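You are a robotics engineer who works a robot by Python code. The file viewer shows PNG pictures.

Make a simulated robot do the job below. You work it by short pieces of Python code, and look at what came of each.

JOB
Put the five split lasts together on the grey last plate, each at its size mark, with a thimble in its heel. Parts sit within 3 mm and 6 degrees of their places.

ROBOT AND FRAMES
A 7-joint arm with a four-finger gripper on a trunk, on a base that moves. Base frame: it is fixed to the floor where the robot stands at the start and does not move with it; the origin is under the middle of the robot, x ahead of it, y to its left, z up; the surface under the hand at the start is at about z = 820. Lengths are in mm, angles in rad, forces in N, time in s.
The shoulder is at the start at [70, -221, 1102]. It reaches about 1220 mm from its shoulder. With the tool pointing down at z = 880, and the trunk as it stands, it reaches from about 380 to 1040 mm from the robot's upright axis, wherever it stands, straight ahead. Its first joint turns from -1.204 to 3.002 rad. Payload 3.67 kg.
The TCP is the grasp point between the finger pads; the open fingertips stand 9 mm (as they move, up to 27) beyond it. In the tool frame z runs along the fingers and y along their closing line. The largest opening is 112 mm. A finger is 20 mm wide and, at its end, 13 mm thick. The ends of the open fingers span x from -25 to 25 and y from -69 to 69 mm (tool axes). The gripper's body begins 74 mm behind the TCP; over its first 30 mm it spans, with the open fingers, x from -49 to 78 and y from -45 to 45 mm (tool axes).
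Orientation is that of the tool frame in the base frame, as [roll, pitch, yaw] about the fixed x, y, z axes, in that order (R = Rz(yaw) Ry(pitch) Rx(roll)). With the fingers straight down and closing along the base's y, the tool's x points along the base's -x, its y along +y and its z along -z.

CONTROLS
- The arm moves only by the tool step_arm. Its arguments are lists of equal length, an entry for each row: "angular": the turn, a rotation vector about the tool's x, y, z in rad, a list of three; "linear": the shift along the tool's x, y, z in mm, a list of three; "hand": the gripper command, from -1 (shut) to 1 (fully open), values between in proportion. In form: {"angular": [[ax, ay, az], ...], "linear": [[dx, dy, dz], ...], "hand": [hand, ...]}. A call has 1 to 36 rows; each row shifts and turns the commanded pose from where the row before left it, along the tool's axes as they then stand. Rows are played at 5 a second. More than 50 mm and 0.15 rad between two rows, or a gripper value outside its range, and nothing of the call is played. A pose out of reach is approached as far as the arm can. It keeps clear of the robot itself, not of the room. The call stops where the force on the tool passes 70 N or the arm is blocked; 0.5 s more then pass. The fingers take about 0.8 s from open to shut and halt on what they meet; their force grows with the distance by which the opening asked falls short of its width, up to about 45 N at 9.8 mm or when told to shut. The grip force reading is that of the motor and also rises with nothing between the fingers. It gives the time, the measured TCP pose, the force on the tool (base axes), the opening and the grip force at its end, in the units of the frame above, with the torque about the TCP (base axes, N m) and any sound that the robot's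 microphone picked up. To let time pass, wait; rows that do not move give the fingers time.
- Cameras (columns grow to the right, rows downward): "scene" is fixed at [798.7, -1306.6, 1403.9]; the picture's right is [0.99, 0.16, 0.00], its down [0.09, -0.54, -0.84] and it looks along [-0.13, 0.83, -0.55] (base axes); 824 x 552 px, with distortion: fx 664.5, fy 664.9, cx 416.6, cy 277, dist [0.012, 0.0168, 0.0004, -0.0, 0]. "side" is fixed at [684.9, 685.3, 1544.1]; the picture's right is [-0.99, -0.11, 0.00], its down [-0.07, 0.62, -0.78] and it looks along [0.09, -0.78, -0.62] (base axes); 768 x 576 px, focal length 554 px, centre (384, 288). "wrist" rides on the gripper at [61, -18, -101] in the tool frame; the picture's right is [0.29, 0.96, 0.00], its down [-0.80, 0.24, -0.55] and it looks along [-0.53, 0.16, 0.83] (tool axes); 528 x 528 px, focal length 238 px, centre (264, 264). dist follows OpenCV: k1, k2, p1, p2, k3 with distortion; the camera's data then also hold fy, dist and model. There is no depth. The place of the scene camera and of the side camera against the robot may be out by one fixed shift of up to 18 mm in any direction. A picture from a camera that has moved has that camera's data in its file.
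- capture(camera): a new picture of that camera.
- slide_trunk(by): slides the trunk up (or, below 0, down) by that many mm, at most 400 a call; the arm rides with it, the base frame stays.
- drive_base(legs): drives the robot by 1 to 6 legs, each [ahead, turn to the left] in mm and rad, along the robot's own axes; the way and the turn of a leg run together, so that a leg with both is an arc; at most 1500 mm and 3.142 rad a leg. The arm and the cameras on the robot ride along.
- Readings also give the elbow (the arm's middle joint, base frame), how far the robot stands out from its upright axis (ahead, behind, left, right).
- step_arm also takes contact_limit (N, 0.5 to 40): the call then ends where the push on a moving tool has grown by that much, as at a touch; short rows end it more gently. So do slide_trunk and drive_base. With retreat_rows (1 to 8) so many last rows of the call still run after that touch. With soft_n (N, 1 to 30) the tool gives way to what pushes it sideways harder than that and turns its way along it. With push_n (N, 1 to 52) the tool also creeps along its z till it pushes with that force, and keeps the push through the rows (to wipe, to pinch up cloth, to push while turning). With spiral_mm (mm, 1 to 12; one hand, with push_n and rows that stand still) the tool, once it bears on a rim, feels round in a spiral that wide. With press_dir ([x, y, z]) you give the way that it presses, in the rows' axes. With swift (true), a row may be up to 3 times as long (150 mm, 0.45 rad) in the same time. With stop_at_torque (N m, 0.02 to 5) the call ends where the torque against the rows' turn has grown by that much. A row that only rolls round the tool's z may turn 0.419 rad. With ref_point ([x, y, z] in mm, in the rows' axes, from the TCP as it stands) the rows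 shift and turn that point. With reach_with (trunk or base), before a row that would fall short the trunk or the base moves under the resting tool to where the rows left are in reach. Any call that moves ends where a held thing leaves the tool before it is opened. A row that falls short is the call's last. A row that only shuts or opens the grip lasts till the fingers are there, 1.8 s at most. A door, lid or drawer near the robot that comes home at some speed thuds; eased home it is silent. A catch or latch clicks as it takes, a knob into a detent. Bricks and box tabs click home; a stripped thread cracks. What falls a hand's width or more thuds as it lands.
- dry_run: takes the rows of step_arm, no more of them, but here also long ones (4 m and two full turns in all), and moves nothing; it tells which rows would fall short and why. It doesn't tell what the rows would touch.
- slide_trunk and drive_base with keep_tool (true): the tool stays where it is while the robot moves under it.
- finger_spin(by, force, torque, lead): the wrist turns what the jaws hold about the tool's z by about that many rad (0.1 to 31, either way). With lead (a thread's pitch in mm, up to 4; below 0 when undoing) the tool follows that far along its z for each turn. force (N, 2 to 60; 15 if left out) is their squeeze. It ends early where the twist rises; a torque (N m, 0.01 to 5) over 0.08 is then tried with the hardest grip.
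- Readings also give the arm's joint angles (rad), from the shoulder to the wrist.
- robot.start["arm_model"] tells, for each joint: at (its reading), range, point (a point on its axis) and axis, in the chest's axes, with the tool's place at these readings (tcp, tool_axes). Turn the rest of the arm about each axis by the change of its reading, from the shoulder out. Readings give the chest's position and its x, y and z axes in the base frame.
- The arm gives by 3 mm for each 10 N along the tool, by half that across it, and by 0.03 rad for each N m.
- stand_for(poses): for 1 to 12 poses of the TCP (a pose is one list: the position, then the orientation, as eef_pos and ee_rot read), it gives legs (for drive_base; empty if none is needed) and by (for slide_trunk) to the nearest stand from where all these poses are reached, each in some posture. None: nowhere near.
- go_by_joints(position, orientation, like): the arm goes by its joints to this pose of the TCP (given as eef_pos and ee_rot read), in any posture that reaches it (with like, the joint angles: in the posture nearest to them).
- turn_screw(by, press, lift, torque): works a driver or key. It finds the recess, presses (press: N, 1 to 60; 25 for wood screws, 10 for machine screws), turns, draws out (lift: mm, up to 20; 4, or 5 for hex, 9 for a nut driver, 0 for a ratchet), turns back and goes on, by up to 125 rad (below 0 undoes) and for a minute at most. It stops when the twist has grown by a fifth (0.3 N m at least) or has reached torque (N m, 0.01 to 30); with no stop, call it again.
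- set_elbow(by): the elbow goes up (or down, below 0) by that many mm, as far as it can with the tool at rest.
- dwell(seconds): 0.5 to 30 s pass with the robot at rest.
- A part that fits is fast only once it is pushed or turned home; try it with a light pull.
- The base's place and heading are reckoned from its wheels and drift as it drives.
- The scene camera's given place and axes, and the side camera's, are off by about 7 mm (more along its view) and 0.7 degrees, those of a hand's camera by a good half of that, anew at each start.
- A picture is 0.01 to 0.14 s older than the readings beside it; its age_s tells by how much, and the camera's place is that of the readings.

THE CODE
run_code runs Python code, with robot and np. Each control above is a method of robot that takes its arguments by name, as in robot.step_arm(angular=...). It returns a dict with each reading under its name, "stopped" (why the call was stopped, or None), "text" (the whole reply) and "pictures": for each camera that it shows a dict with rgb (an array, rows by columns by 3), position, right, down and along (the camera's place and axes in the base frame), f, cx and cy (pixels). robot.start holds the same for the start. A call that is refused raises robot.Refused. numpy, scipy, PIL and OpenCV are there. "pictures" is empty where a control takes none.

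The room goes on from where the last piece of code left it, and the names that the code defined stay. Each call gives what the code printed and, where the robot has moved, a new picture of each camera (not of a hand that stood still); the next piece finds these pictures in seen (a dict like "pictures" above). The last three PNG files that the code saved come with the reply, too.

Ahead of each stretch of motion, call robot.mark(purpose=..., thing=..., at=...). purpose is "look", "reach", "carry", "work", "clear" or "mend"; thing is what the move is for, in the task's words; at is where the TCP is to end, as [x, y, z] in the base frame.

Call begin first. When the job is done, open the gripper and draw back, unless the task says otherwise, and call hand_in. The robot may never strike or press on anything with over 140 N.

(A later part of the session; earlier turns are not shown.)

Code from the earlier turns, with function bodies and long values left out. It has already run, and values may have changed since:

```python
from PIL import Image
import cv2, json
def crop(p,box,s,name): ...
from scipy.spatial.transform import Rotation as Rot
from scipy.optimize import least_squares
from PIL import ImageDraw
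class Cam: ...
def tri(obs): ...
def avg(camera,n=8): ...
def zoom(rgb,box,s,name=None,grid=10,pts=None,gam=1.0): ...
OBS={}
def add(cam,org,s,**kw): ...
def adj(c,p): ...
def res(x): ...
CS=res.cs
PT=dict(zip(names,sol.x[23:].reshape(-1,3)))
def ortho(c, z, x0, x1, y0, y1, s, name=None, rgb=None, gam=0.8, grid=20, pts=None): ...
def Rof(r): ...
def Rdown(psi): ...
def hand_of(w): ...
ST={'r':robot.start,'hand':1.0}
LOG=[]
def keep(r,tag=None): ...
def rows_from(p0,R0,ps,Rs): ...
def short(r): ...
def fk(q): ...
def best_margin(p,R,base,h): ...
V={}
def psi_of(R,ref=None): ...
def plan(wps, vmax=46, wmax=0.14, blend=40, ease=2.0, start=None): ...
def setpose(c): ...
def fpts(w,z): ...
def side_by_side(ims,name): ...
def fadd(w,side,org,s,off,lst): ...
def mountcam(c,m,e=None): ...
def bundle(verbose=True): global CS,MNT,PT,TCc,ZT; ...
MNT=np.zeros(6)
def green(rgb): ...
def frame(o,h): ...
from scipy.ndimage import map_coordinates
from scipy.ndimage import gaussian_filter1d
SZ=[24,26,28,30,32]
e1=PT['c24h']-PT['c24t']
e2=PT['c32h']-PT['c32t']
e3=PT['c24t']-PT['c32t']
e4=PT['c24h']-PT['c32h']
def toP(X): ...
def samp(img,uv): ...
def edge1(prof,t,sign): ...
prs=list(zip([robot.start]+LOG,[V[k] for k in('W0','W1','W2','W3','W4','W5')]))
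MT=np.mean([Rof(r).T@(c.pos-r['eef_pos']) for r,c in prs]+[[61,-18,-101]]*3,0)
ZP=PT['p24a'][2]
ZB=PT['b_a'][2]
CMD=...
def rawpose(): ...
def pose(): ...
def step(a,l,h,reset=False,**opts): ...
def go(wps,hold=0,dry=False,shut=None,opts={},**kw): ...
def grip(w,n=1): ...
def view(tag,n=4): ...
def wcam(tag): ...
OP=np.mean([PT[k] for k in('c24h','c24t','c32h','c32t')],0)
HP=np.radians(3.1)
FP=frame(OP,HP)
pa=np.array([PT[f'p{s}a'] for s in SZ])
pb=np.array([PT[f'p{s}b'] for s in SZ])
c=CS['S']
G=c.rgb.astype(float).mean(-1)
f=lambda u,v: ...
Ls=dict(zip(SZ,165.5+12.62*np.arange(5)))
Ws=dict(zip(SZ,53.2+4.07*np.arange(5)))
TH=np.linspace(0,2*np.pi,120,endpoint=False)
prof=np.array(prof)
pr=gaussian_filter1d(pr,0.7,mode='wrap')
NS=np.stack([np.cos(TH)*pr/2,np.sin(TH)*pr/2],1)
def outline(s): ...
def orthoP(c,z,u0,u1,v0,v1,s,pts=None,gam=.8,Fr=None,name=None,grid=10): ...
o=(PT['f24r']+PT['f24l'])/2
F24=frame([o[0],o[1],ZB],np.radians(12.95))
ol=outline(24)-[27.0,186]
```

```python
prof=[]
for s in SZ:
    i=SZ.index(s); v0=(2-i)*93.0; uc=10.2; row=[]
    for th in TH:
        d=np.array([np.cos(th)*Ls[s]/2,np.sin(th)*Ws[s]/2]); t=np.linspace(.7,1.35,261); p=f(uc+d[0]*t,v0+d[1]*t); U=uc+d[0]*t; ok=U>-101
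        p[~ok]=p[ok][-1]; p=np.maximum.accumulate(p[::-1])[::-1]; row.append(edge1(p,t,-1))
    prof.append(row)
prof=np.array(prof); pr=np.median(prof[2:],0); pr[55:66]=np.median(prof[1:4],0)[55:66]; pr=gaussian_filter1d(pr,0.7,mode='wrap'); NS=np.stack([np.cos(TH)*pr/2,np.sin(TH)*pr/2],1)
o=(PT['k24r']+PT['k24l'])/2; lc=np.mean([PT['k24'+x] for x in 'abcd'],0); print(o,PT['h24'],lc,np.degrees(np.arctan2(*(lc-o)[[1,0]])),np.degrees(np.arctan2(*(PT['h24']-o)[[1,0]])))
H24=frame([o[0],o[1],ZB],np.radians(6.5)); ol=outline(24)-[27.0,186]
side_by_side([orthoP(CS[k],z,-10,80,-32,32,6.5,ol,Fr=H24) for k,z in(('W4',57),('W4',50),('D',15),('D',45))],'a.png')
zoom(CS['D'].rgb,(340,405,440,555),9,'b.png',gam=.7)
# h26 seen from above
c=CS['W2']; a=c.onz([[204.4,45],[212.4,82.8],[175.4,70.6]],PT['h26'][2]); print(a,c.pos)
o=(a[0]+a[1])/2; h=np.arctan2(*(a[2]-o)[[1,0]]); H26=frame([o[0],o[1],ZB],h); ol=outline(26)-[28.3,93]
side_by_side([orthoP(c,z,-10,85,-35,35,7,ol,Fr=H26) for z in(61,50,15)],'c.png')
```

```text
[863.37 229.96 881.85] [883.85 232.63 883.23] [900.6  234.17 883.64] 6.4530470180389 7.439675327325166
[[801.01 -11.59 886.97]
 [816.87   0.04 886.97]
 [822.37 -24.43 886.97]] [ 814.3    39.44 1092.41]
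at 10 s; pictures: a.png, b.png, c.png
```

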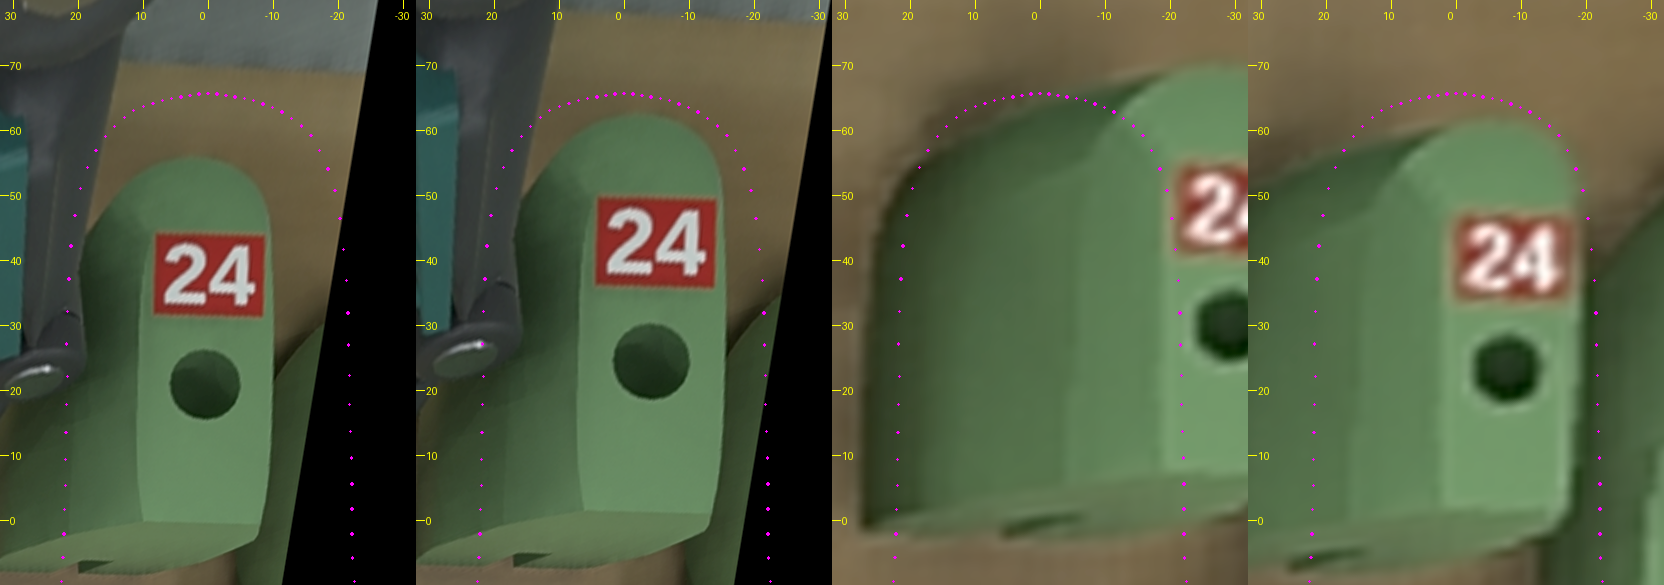

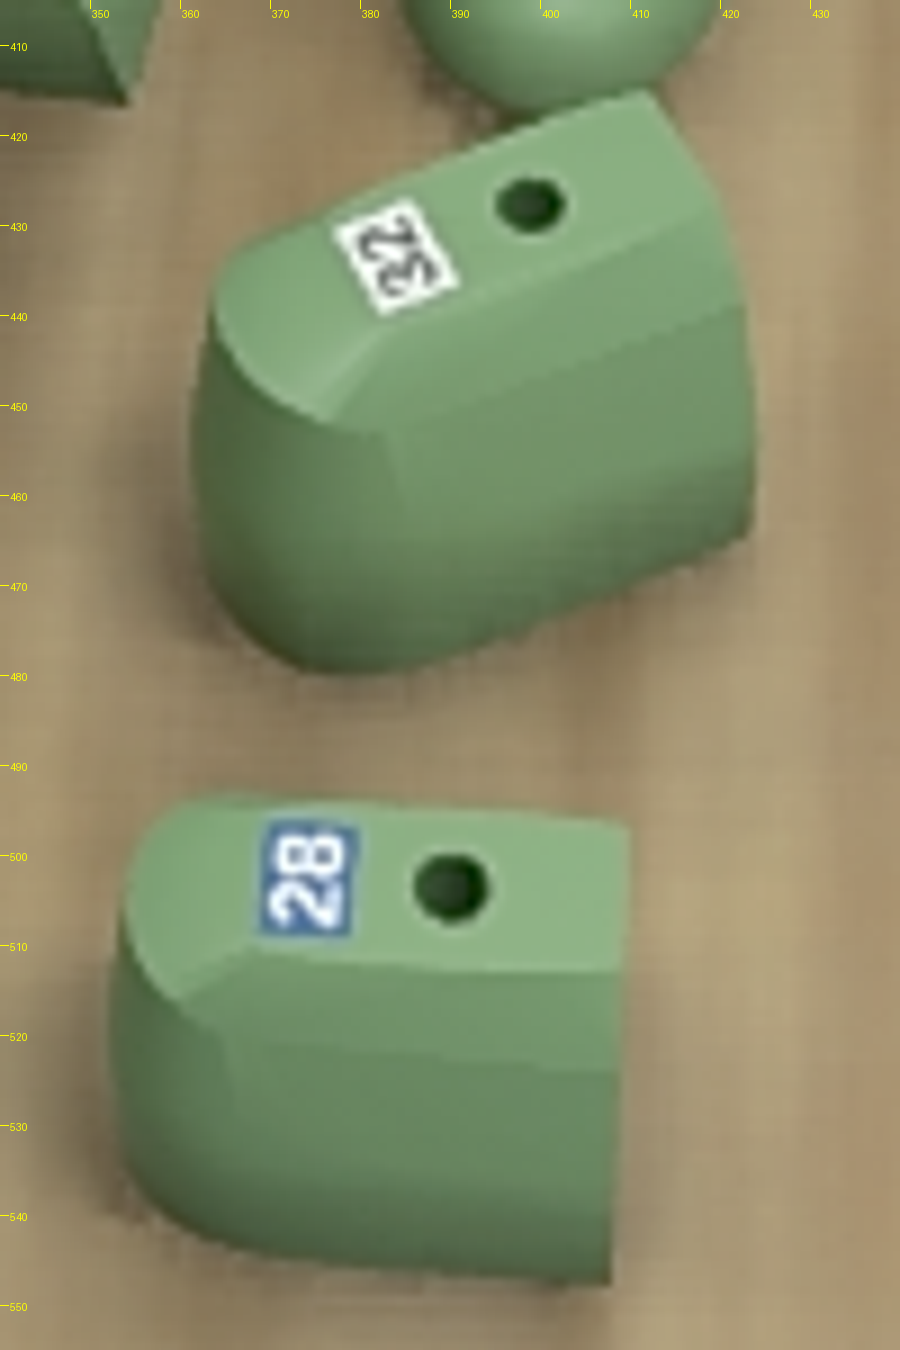

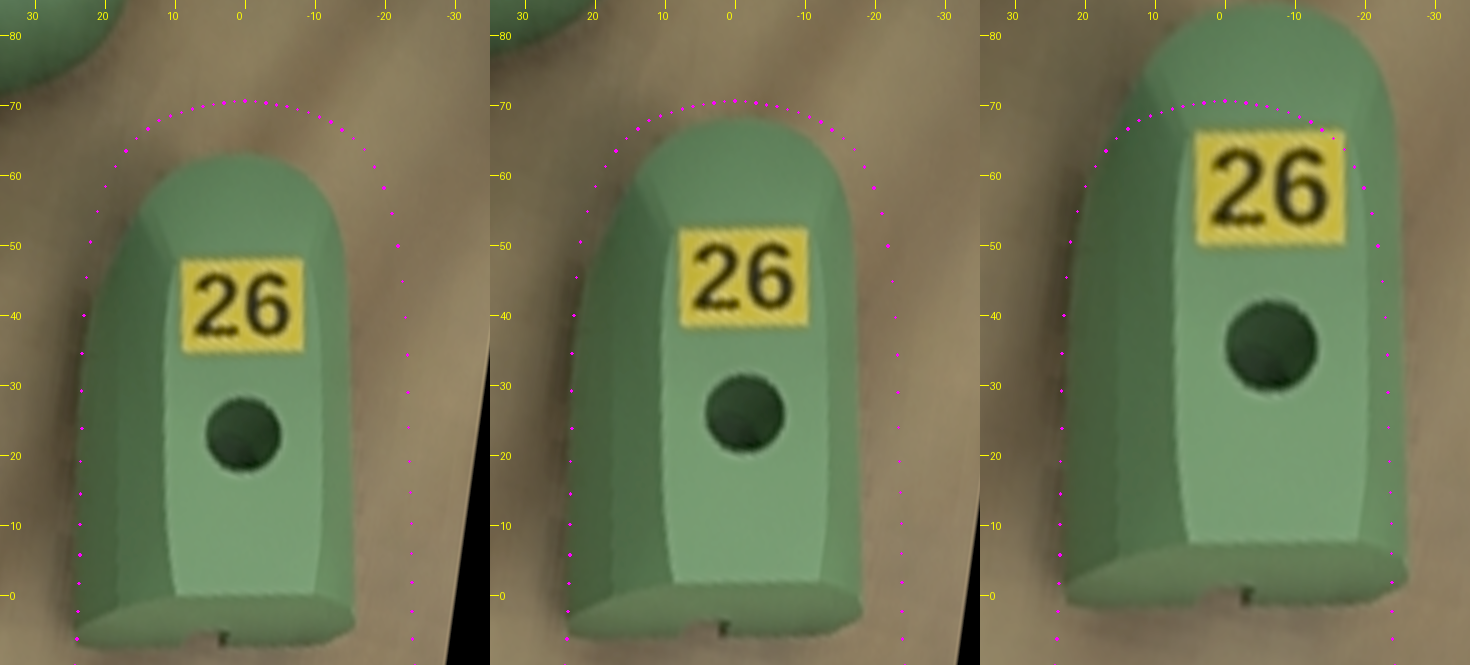

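```python
def Rz(h): return Rot.from_euler('z',h).as_matrix()
def px(org,s,*pts): return np.array(org)+np.array(pts,float)/s
def fitpose(c,M,uv,R0,t0,sig_t=(5,5,1),sig_r=(.01,.01,.1),sp=0.5,quiet=False):
    M=np.array(M,float)
    def res(x): 
        R=Rot.from_rotvec(x[3:]).as_matrix()@R0; return np.r_[((c.proj(M@R.T+t0+x[:3])-uv)/sp).ravel(),x[:3]/sig_t,x[3:]/sig_r]
    s=least_squares(res,np.zeros(6),x_scale=[1,1,1,.01,.01,.01],loss='soft_l1'); x=s.x
    if not quiet: print('fit d',x[:3],np.degrees(x[3:]),'res',(res(x)[:-6]*sp).round(1))
    return Rot.from_rotvec(x[3:]).as_matrix()@R0,t0+x[:3]
def inhand(c,R,t): return c.tR.T@R,c.tR.T@(t-c.tp)
o=(PT['f24r']+PT['f24l'])/2; o[2]=ZB; Rf=Rz(np.radians(12.95))
keys=['f24r','f24l','f24a','f24b','s24a','s24b','s24c','s24d']; M24=np.array([Rf.T@(PT[k]-o) for k in keys]); print(M24)
c=wcam('W5'); uv=px((120,40),5,(393,1303),(721,1372),(600,1229),(576,1314),(606,737),(857,817),(805,1006),(556,935))
R,t=fitpose(c,M24,uv,Rf,o); HELD=inhand(c,R,t); print(HELD[1],np.degrees(Rot.from_matrix(HELD[0]@Rdown(np.pi)).as_rotvec()))
def tool_for(Rp,tp,H=None):
    H=H or HELD; Rt=Rp@H[0].T; return tp-Rt@H[1],Rt
UB=dict(zip(SZ,16.4+1.17*np.arange(5))); VC=dict(zip(SZ,93.0*(2-np.arange(5)))); DB=11.4
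p,Rt=tool_for(Rz(HP),FP(UB[24]+DB,VC[24],15)); print(p,np.degrees(psi_of(Rt,np.pi)),Rt[:,2]*1000)
p0,_=pose(); ps=psi_of(Rt,np.pi)
robot.mark(purpose='carry',thing='forepart of last 24',at=[p[0],p[1],p[2]-15])
r=go([(p0[0],p0[1],950,ST['psi'],0,40),(830,80,965,None,None,100),(p[0]+8,p[1]+30,935,ps,None,60),(p[0],p[1],p[2],ps,0)])
c=view('W6'); zoom(c.rgb,(0,0,528,350),3,'a.png',grid=20,gam=0.8)
```

```text
[[  0.39 -21.75  23.  ]
 [ -0.39  21.75  23.69]
 [-25.49  -0.    31.3 ]
 [-11.37   0.01  30.37]
 [-77.89 -11.74  28.43]
 [-77.7   12.06  29.61]
 [-61.16  11.99  36.33]
 [-60.83 -12.12  34.35]]
fit d [0.36 1.13 0.77] [ 0.02 -0.01 -0.36] res [-0.1  0.1  0.5 -0.1  0.  -0.1 -0.3 -0.2  0.1  0.4  0.2  0.1 -0.1 -0.1 -0.1 -0.1]
[-44.69  -0.59  28.88] [ 0.15  0.3  -0.36]
[ 659.5  -466.89  879.78] 182.73761477834668 [   5.13    2.81 -999.98]
22 rows; meas-cmd [ 0.85 -0.21  2.21] [0.32 2.96 0.7 ] now [ 659.84 -466.98  880.67] psi 182.75
t 15.7 pos [659.9, -466.6, 882.5] psi -177.27 z [-2.  0.] F [-0.2, 0.0, -0.4] M [0.02, 0.02, -0.03] w 51.0 gf 44.6 stop None
    joint angles: [2.901, 0.489, -0.815, 2.225, -0.356, -0.417, -0.332] | joints allow a turn about the tool's z of: [4.712, -2.793]
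at 16 s; pictures: scene, wrist, side, a.png
```

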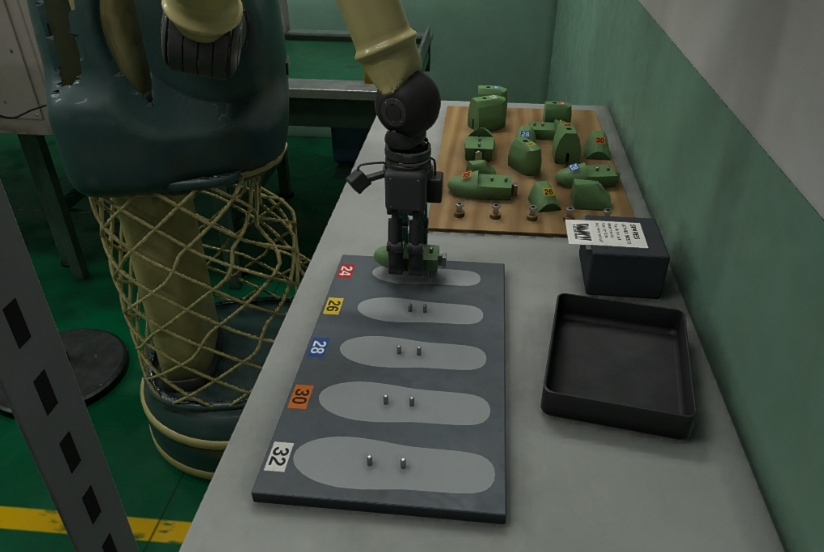

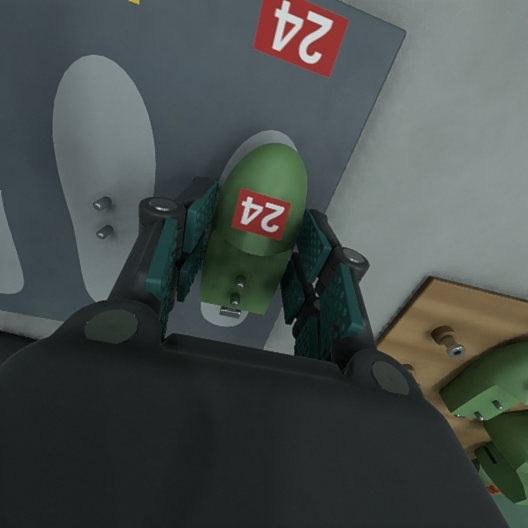

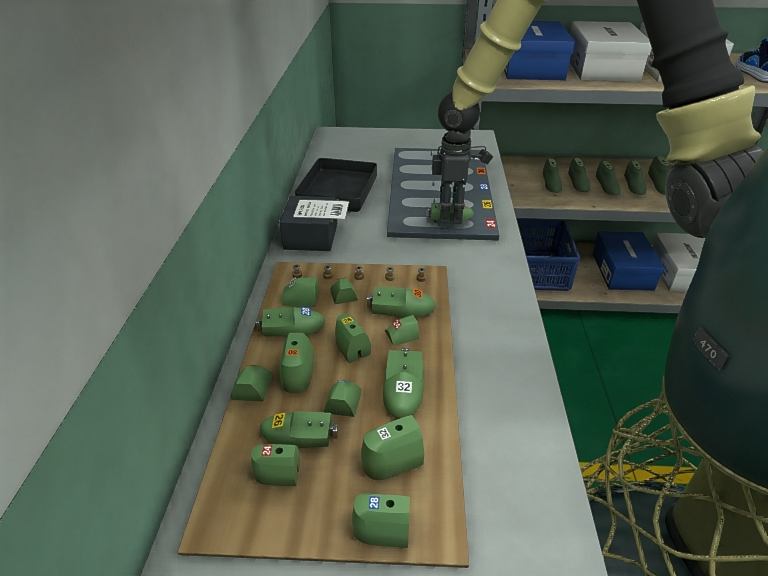

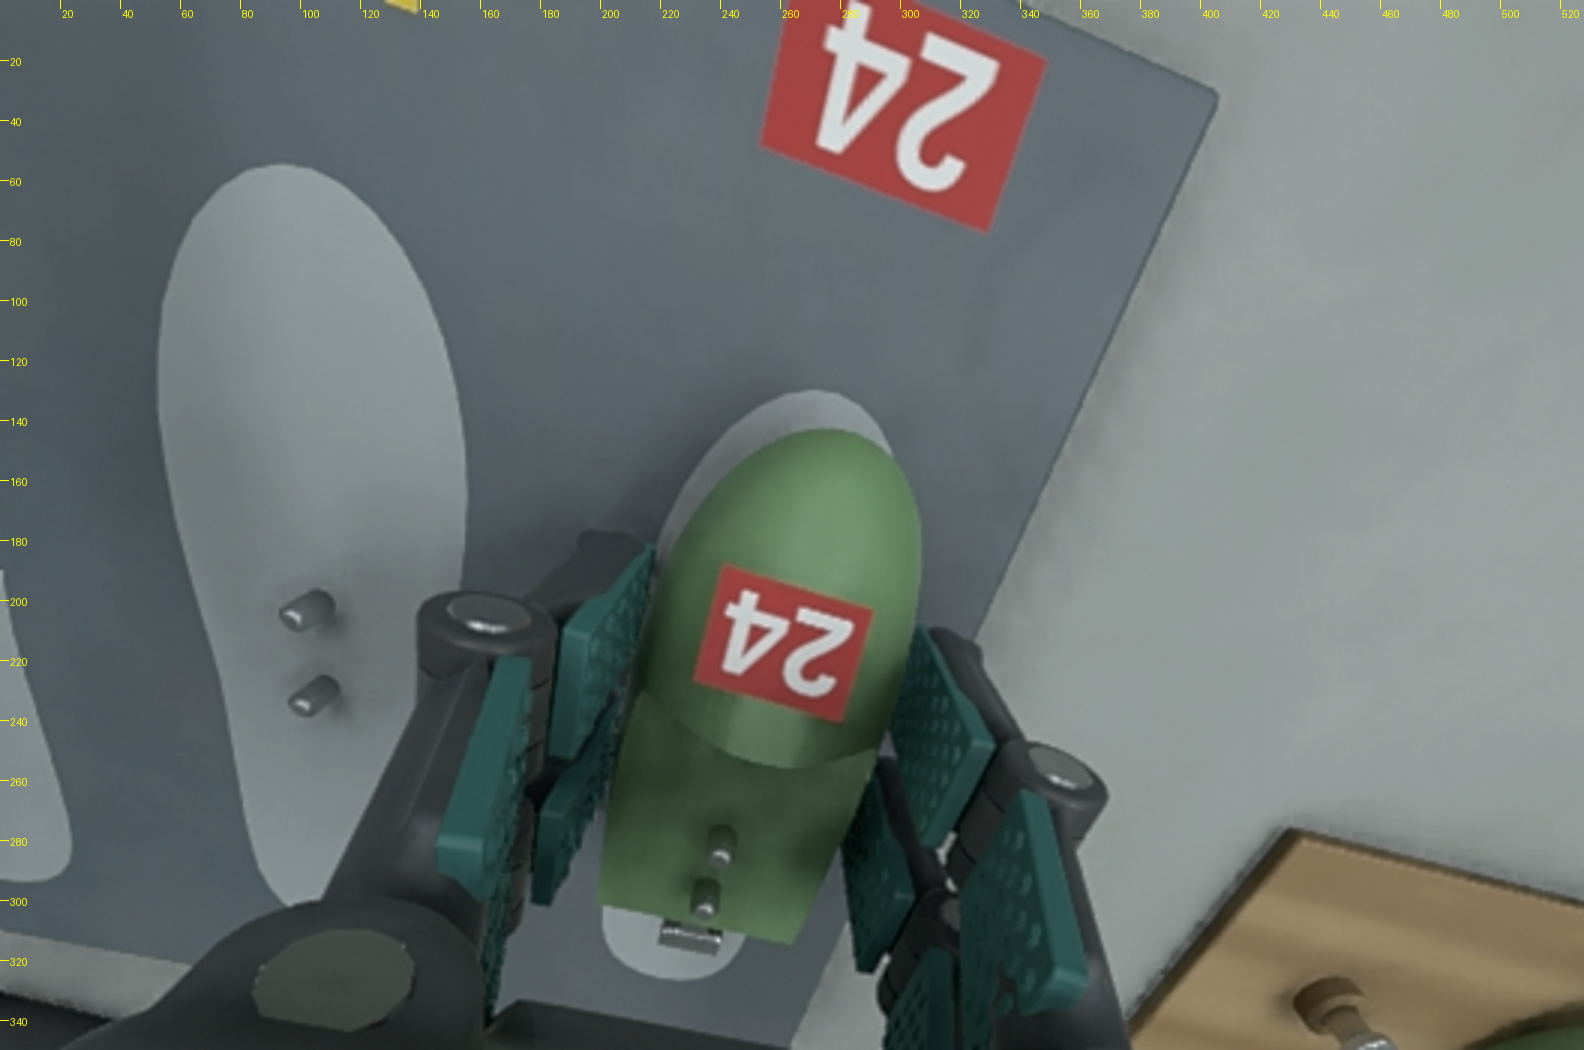

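```python
def plate_edges():
    P=[];N=[];K=[]
    for s in SZ:
        o=outline(s); T=np.roll(o,-1,0)-np.roll(o,1,0); n=np.stack([T[:,1],-T[:,0]],1); n/=np.linalg.norm(n,axis=1,keepdims=True)
        P+=list(o); N+=list(n); K+=[0]*len(o)
        for q in np.linspace(-17,17,8):
            P+=[(-102.55,VC[s]+q),(-124.8,VC[s]+q)]; N+=[(1,0),(-1,0)]; K+=[1,1]
        for q in np.linspace(-121,-106,4):
            P+=[(q,VC[s]+20.5),(q,VC[s]-20.5)]; N+=[(0,1),(0,-1)]; K+=[1,1]
    return np.array(P,float),np.array(N,float),np.array(K)
PE=plate_edges()
def gripmask(w):
    m=np.zeros((528,528),np.uint8)
    cv2.fillPoly(m,[np.array([(0,362),(48,330),(80,298),(150,295),(170,328),(340,358),(375,343),(410,360),(430,398),(480,470),(515,528),(0,528)])],1)
    zt=ext(w)
    for s in(-1,1):
        pts=[[x,s*(w/2+y),z] for x in(-27,27) for y,z in((-2,zt+2),(16,zt+2),(-3,zt-46),(22,zt-40),(22,zt-60))]+[[x,s*y,-74] for x in(-27,27) for y in(18,46)]
        cv2.fillConvexPoly(m,cv2.convexHull(TCc.proj(np.array(pts,float)).round().astype(np.int32)),1)
    return m>0
def ext(w): return 9+np.sqrt(61**2-(43.1-(56-w/2))**2)-43.1
def locate(tag,name=None,quiet=False,extra=None):
    c0=wcam(tag); rgb=c0.rgb.astype(float); G=rgb.mean(-1)
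    bad=gripmask(c0.w)|((rgb[...,1]>rgb[...,2]*1.17+2)&(rgb[...,1]>rgb[...,0]*1.1)); bad=cv2.dilate(bad.astype(np.uint8),np.ones((5,5),np.uint8)).astype(float)
    P,N,K=PE; e=np.zeros(6)
    for it,rad in enumerate((9,4,2.5,2.5)):
        c=mountcam(c0,MNT,e); t=np.linspace(-rad,rad,61)
        X=FP(P[:,0,None]+N[:,0,None]*t,P[:,1,None]+N[:,1,None]*t,np.zeros((len(P),61))); uv=c.proj(X)
        ok=(((X[:,30]-c.pos)@c.R[:,2])>20)&(uv.min((1,2))>2)&(uv.max((1,2))<526); ok&=samp(bad,uv).max(1)<.01
        I=[];U=[]
        for i in np.where(ok)[0]:
            if K[i]==0: p=samp(G,uv[i])
            else:
                q=np.stack([samp(rgb[...,j],uv[i]) for j in range(3)],1); p=np.linalg.norm(q-q[-1],axis=1)
            if p[:20].max()-p[-20:].min()<10: continue
            tt=edge1(p,t,-1)
            if abs(tt)>rad*.85: continue
            I.append(i); U.append(c.proj(FP(*(P[i]+N[i]*tt),0)))
        I=np.array(I);U=np.array(U)
        def res(x):
            cc=mountcam(c0,MNT,x); Xp=cc.onz(U,ZP); d=((toP(Xp)-P[I])*N[I]).sum(1); res.d=d
            return np.r_[d/(0.004*np.linalg.norm(Xp-cc.pos,axis=1)),x[:3]/[5,5,2],x[3:]/[.005,.005,.01]]
        e=least_squares(res,e,x_scale=[1,1,1,.003,.003,.003],loss='cauchy').x; res(e)
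    c=mountcam(c0,MNT,e)
    if not quiet: print('locate',tag,'n',len(I),'shift',e[:3],'rot',e[3:]*1000,'mad %.2f'%np.median(np.abs(res.d)))
    if name: zoom(c.rgb,(0,0,528,350),3,name,grid=0,pts=c.proj(FP(P[I,0],P[I,1],0*I)),gam=.8)
    return c
c=locate('W6','a.png')
def partpose(c,H=None):
    H=H or HELD; R=c.tR@H[0]; t=c.tp+c.tR@H[1]; return R,t
def show(R,t): print('part at plate uv',toP(t),'z %.2f'%(t[2]-ZP),'rot deg',np.degrees(Rot.from_matrix(Rz(-HP)@R).as_rotvec()))
show(*partpose(c)); print('want',UB[24]+DB,VC[24])
S6=avg('scene'); D6=avg('side')
side_by_side([zoom(S6['rgb'],(360,225,490,295),7,gam=.7),zoom(D6['rgb'],(400,185,480,240),9,gam=.7)],'b.png')
zoom(c.rgb,(60,170,150,260),10,'c.png',pts=c.proj(np.array([FP(u,93,z) for u in(-3.43,17.6) for z in(0,10)])))
```

```text
locate W6 n 142 shift [0.02 2.31 1.27] rot [-1.04 -0.19  1.  ] mad 0.13
part at plate uv [ 28.1  188.16] z 16.88 rot deg [-0.19  0.36  0.07]
want 27.799999999999997 186.0
at 16 s; pictures: a.png, b.png, c.png
```

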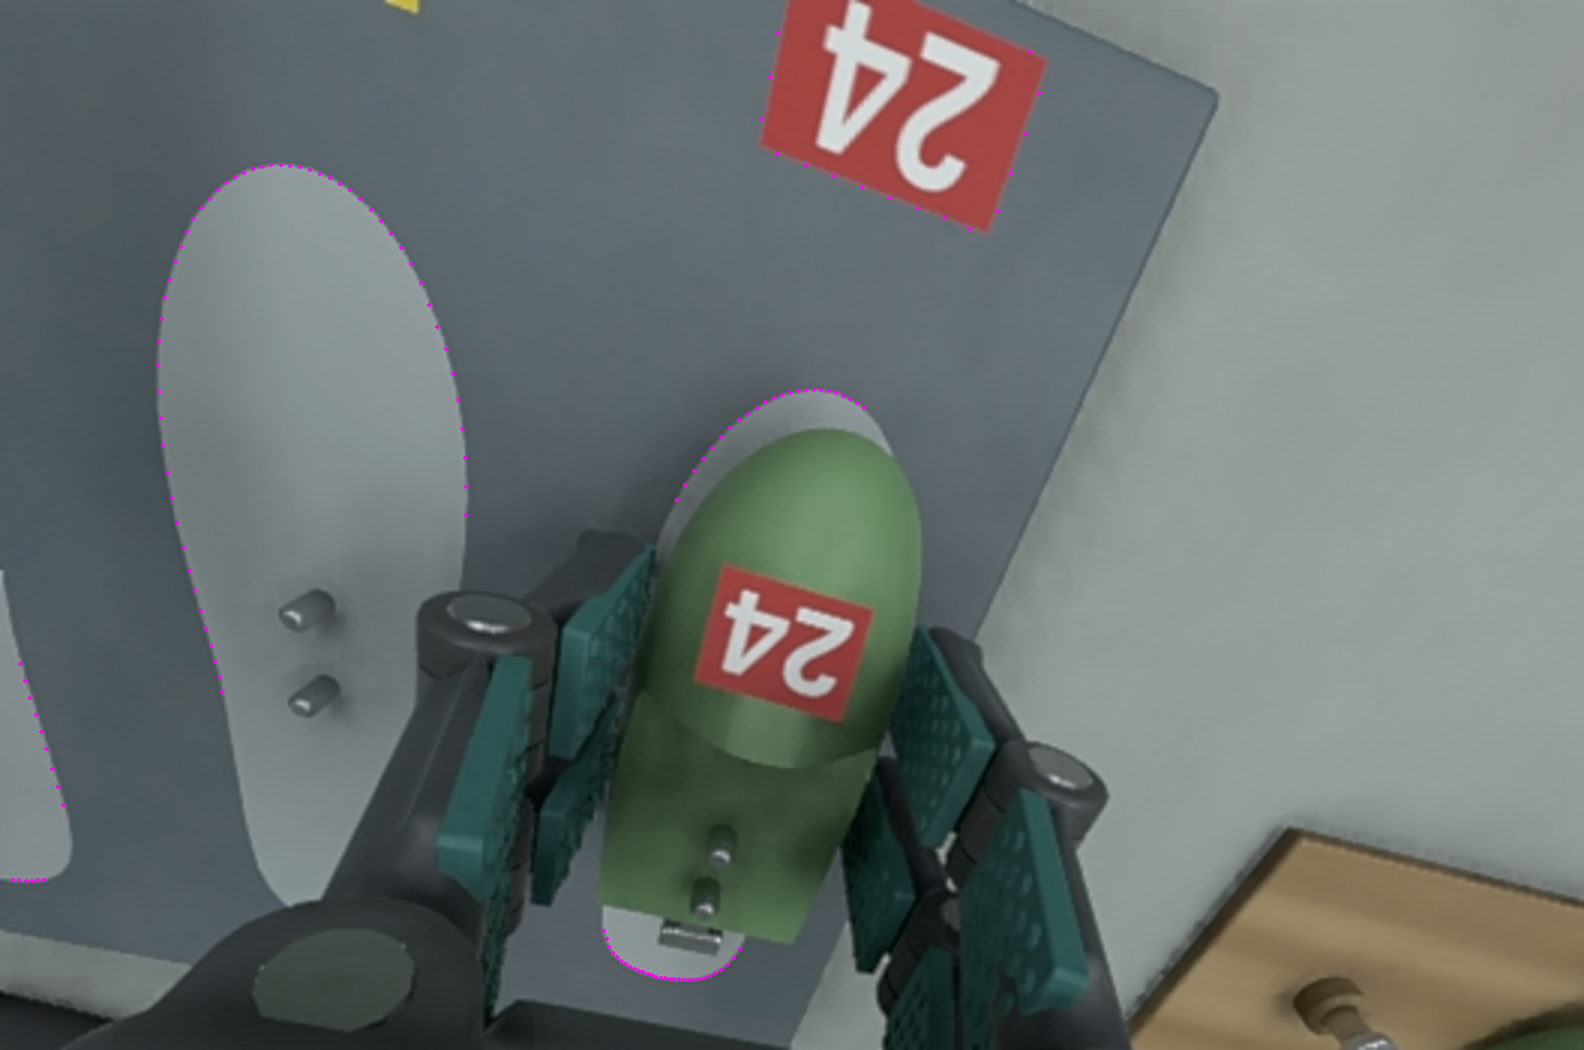

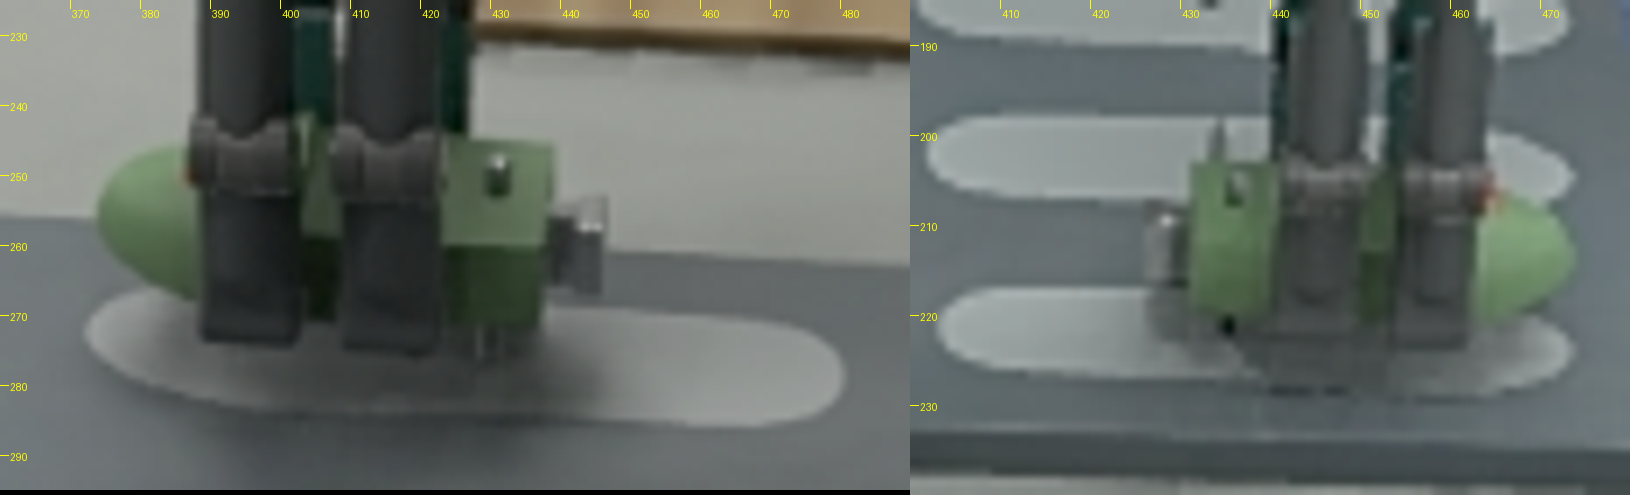

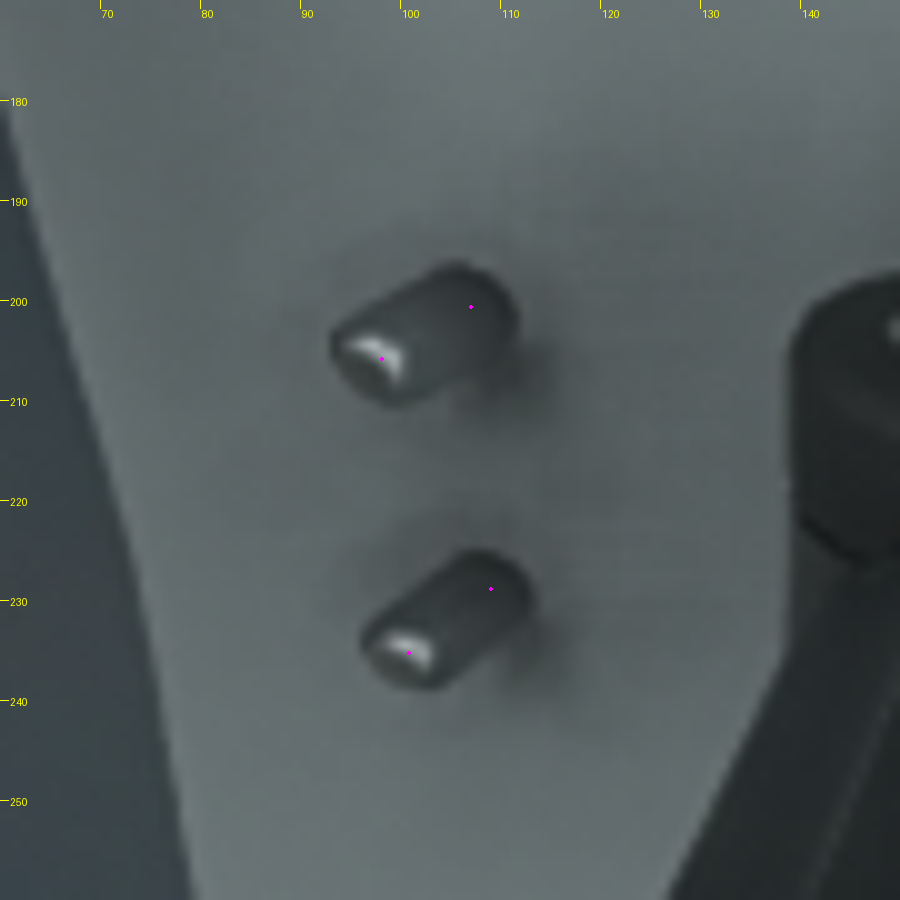

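```python
def fixedview(k,p=None):
    c=CS[k].copy(); c.rgb=(p or avg({'S':'scene','D':'side'}[k]))['rgb']; return c
cS,cD=fixedview('S',S6),fixedview('D',D6)
R,t=partpose(c); X=M24@R.T+t
side_by_side([zoom(cS.rgb,(410,235,455,285),16,gam=.7,pts=cS.proj(np.vstack([X,FP(16.4,186,0)]))),zoom(cD.rgb,(420,192,455,230),20,gam=.7,pts=cD.proj(np.vstack([X,FP(16.4,186,0)])))],'a.png')
Fp=frame(t,psi_of(R))
side_by_side([orthoP(c,z,-110,15,-40,40,9,[(0,21.75),(0,-21.75),(-98.7,3),(-11.4,0),(-25.5,0)],Fr=Fp) for z in(12,23.4)],'b.png')
zoom(c.rgb,(180,130,320,335),7,'c.png',pts=c.proj(X),gam=.7)
```

```text
at 16 s; pictures: a.png, b.png, c.png
```

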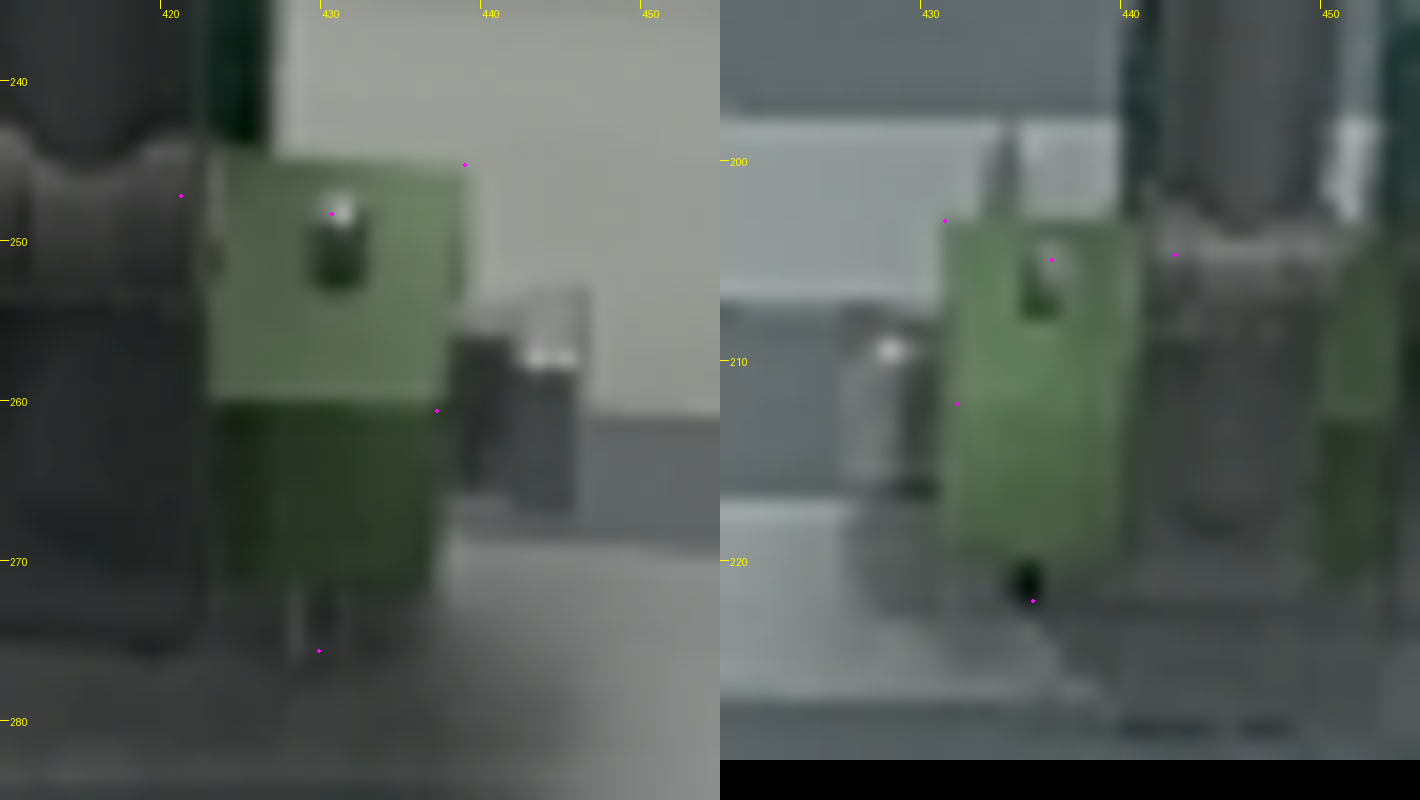

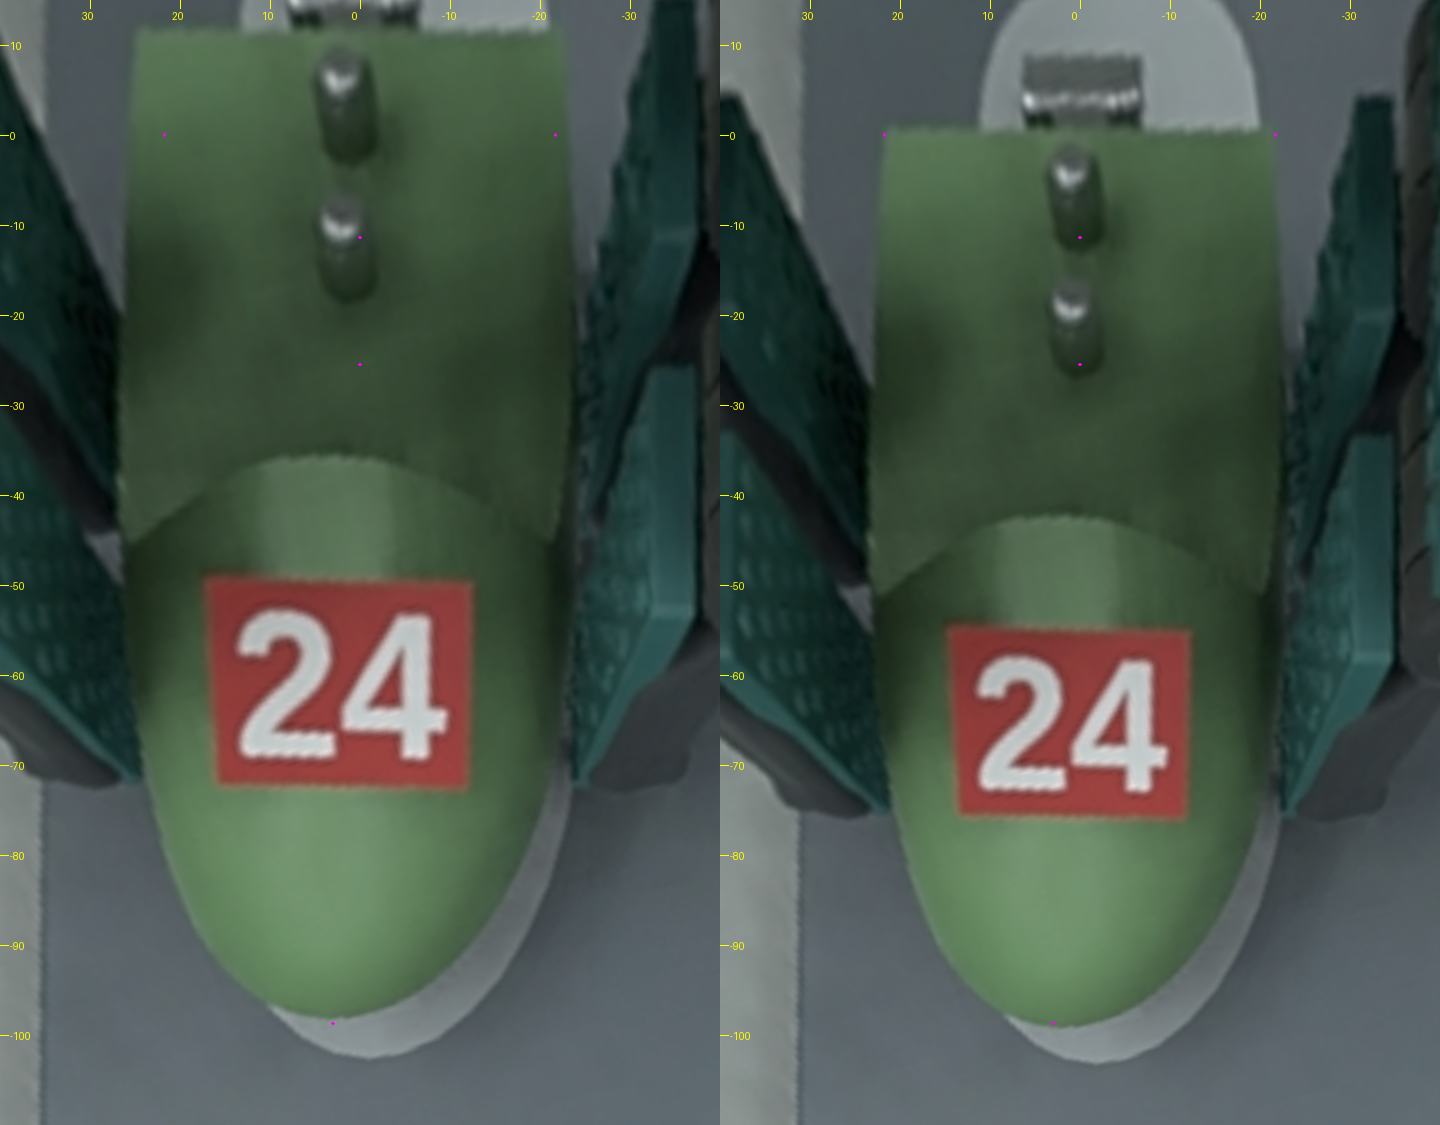

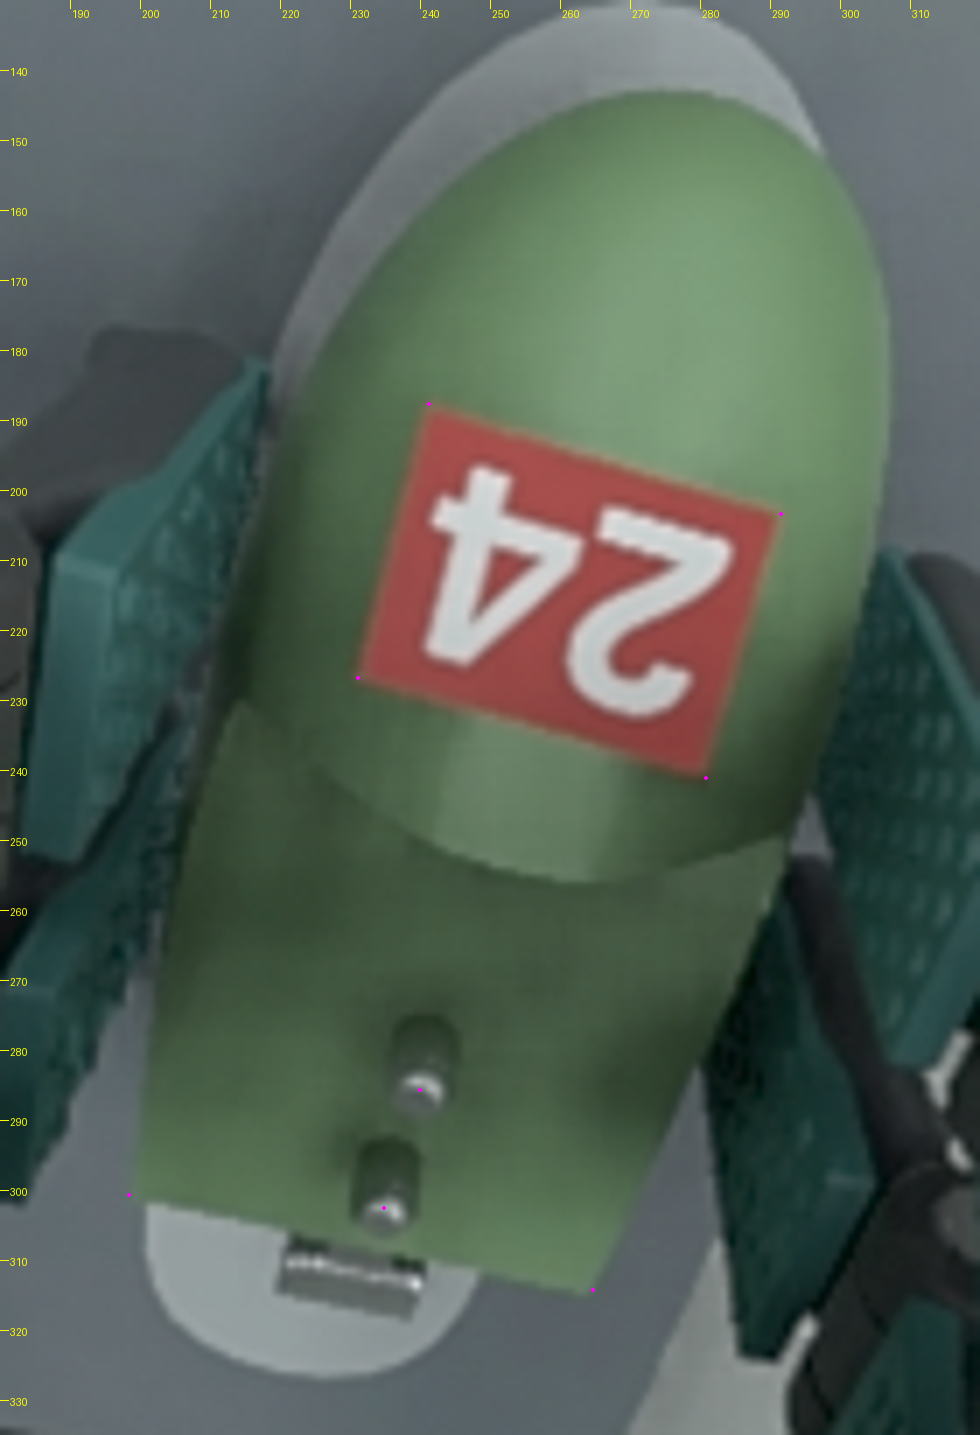

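```python
HELD=(HELD[0],HELD[1]+np.array([-0.6,0,0]))
def relrows(c,goals,H=None):
    # goals: list of part poses (R,t) in the located frame of view c -> rows
    T=[tool_for(R,t,H) for R,t in goals]; return rows_from(c.tp,c.tR,[x[0] for x in T],[x[1] for x in T])
def descend(c,Rg,tg,z_al,z_end,limit=6,dz=2.0,n_al=2,H=None,**opts):
    R,t=partpose(c,H); goals=[]; rv=Rot.from_matrix(Rg@R.T).as_rotvec(); ta=tg+[0,0,z_al]
    for k in range(1,n_al+1): q=k/n_al; goals.append((Rot.from_rotvec(rv*q).as_matrix()@R,t+(ta-t)*q))
    n=int(np.ceil((z_al-z_end)/dz))
    for z in np.linspace(z_al,z_end,n+1)[1:]: goals.append((Rg,tg+[0,0,z]))
    a,l=relrows(c,goals,H); print('correction',ta-t,np.degrees(rv)); ST['ztop']=pose()[0][2]-(t[2]-tg[2])
    r=step(a,l,[ST['hand']]*len(a),contact_limit=limit,**opts); print('height over seat by readings %.1f'%(r['pm'][2]-ST['ztop'])); return r
r=descend(c,Rz(HP),FP(UB[24]+11.2,VC[24],0),12.5,-2.5)
c=view('W7'); c=locate('W7'); show(*partpose(c)); R,t=partpose(c)
cS=fixedview('S'); side_by_side([zoom(c.rgb,(180,120,320,335),4,pts=c.proj(M24@R.T+t),gam=.7),zoom(cS.rgb,(360,225,490,295),8,gam=.7)],'a.png')
```

```text
correction [-0.98 -2.22 -4.38] [ 0.21 -0.35 -0.07]
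10 rows; meas-cmd [2.88 0.96 3.12] [-2.23 -0.04  0.84] now [ 661.56 -468.27  864.12] psi 182.71
t 17.9 pos [661.5, -467.3, 864.1] psi -177.33 z [5. 2.] F [-0.4, 0.6, 4.3] M [-0.04, 0.06, -0.04] w 51.0 gf 44.1 stop None
    joint angles: [2.871, 0.515, -0.813, 2.225, -0.36, -0.374, -0.332] | joints allow a turn about the tool's z of: [4.712, -2.967]
height over seat by readings 0.3
locate W7 n 90 shift [-1.63  1.81 -0.64] rot [ 0.23 -1.25  0.55] mad 0.13
part at plate uv [ 28.89 186.41] z -1.25 rot deg [-0.02 -0.06  0.01]
at 18 s; pictures: scene, wrist, side, a.png
```

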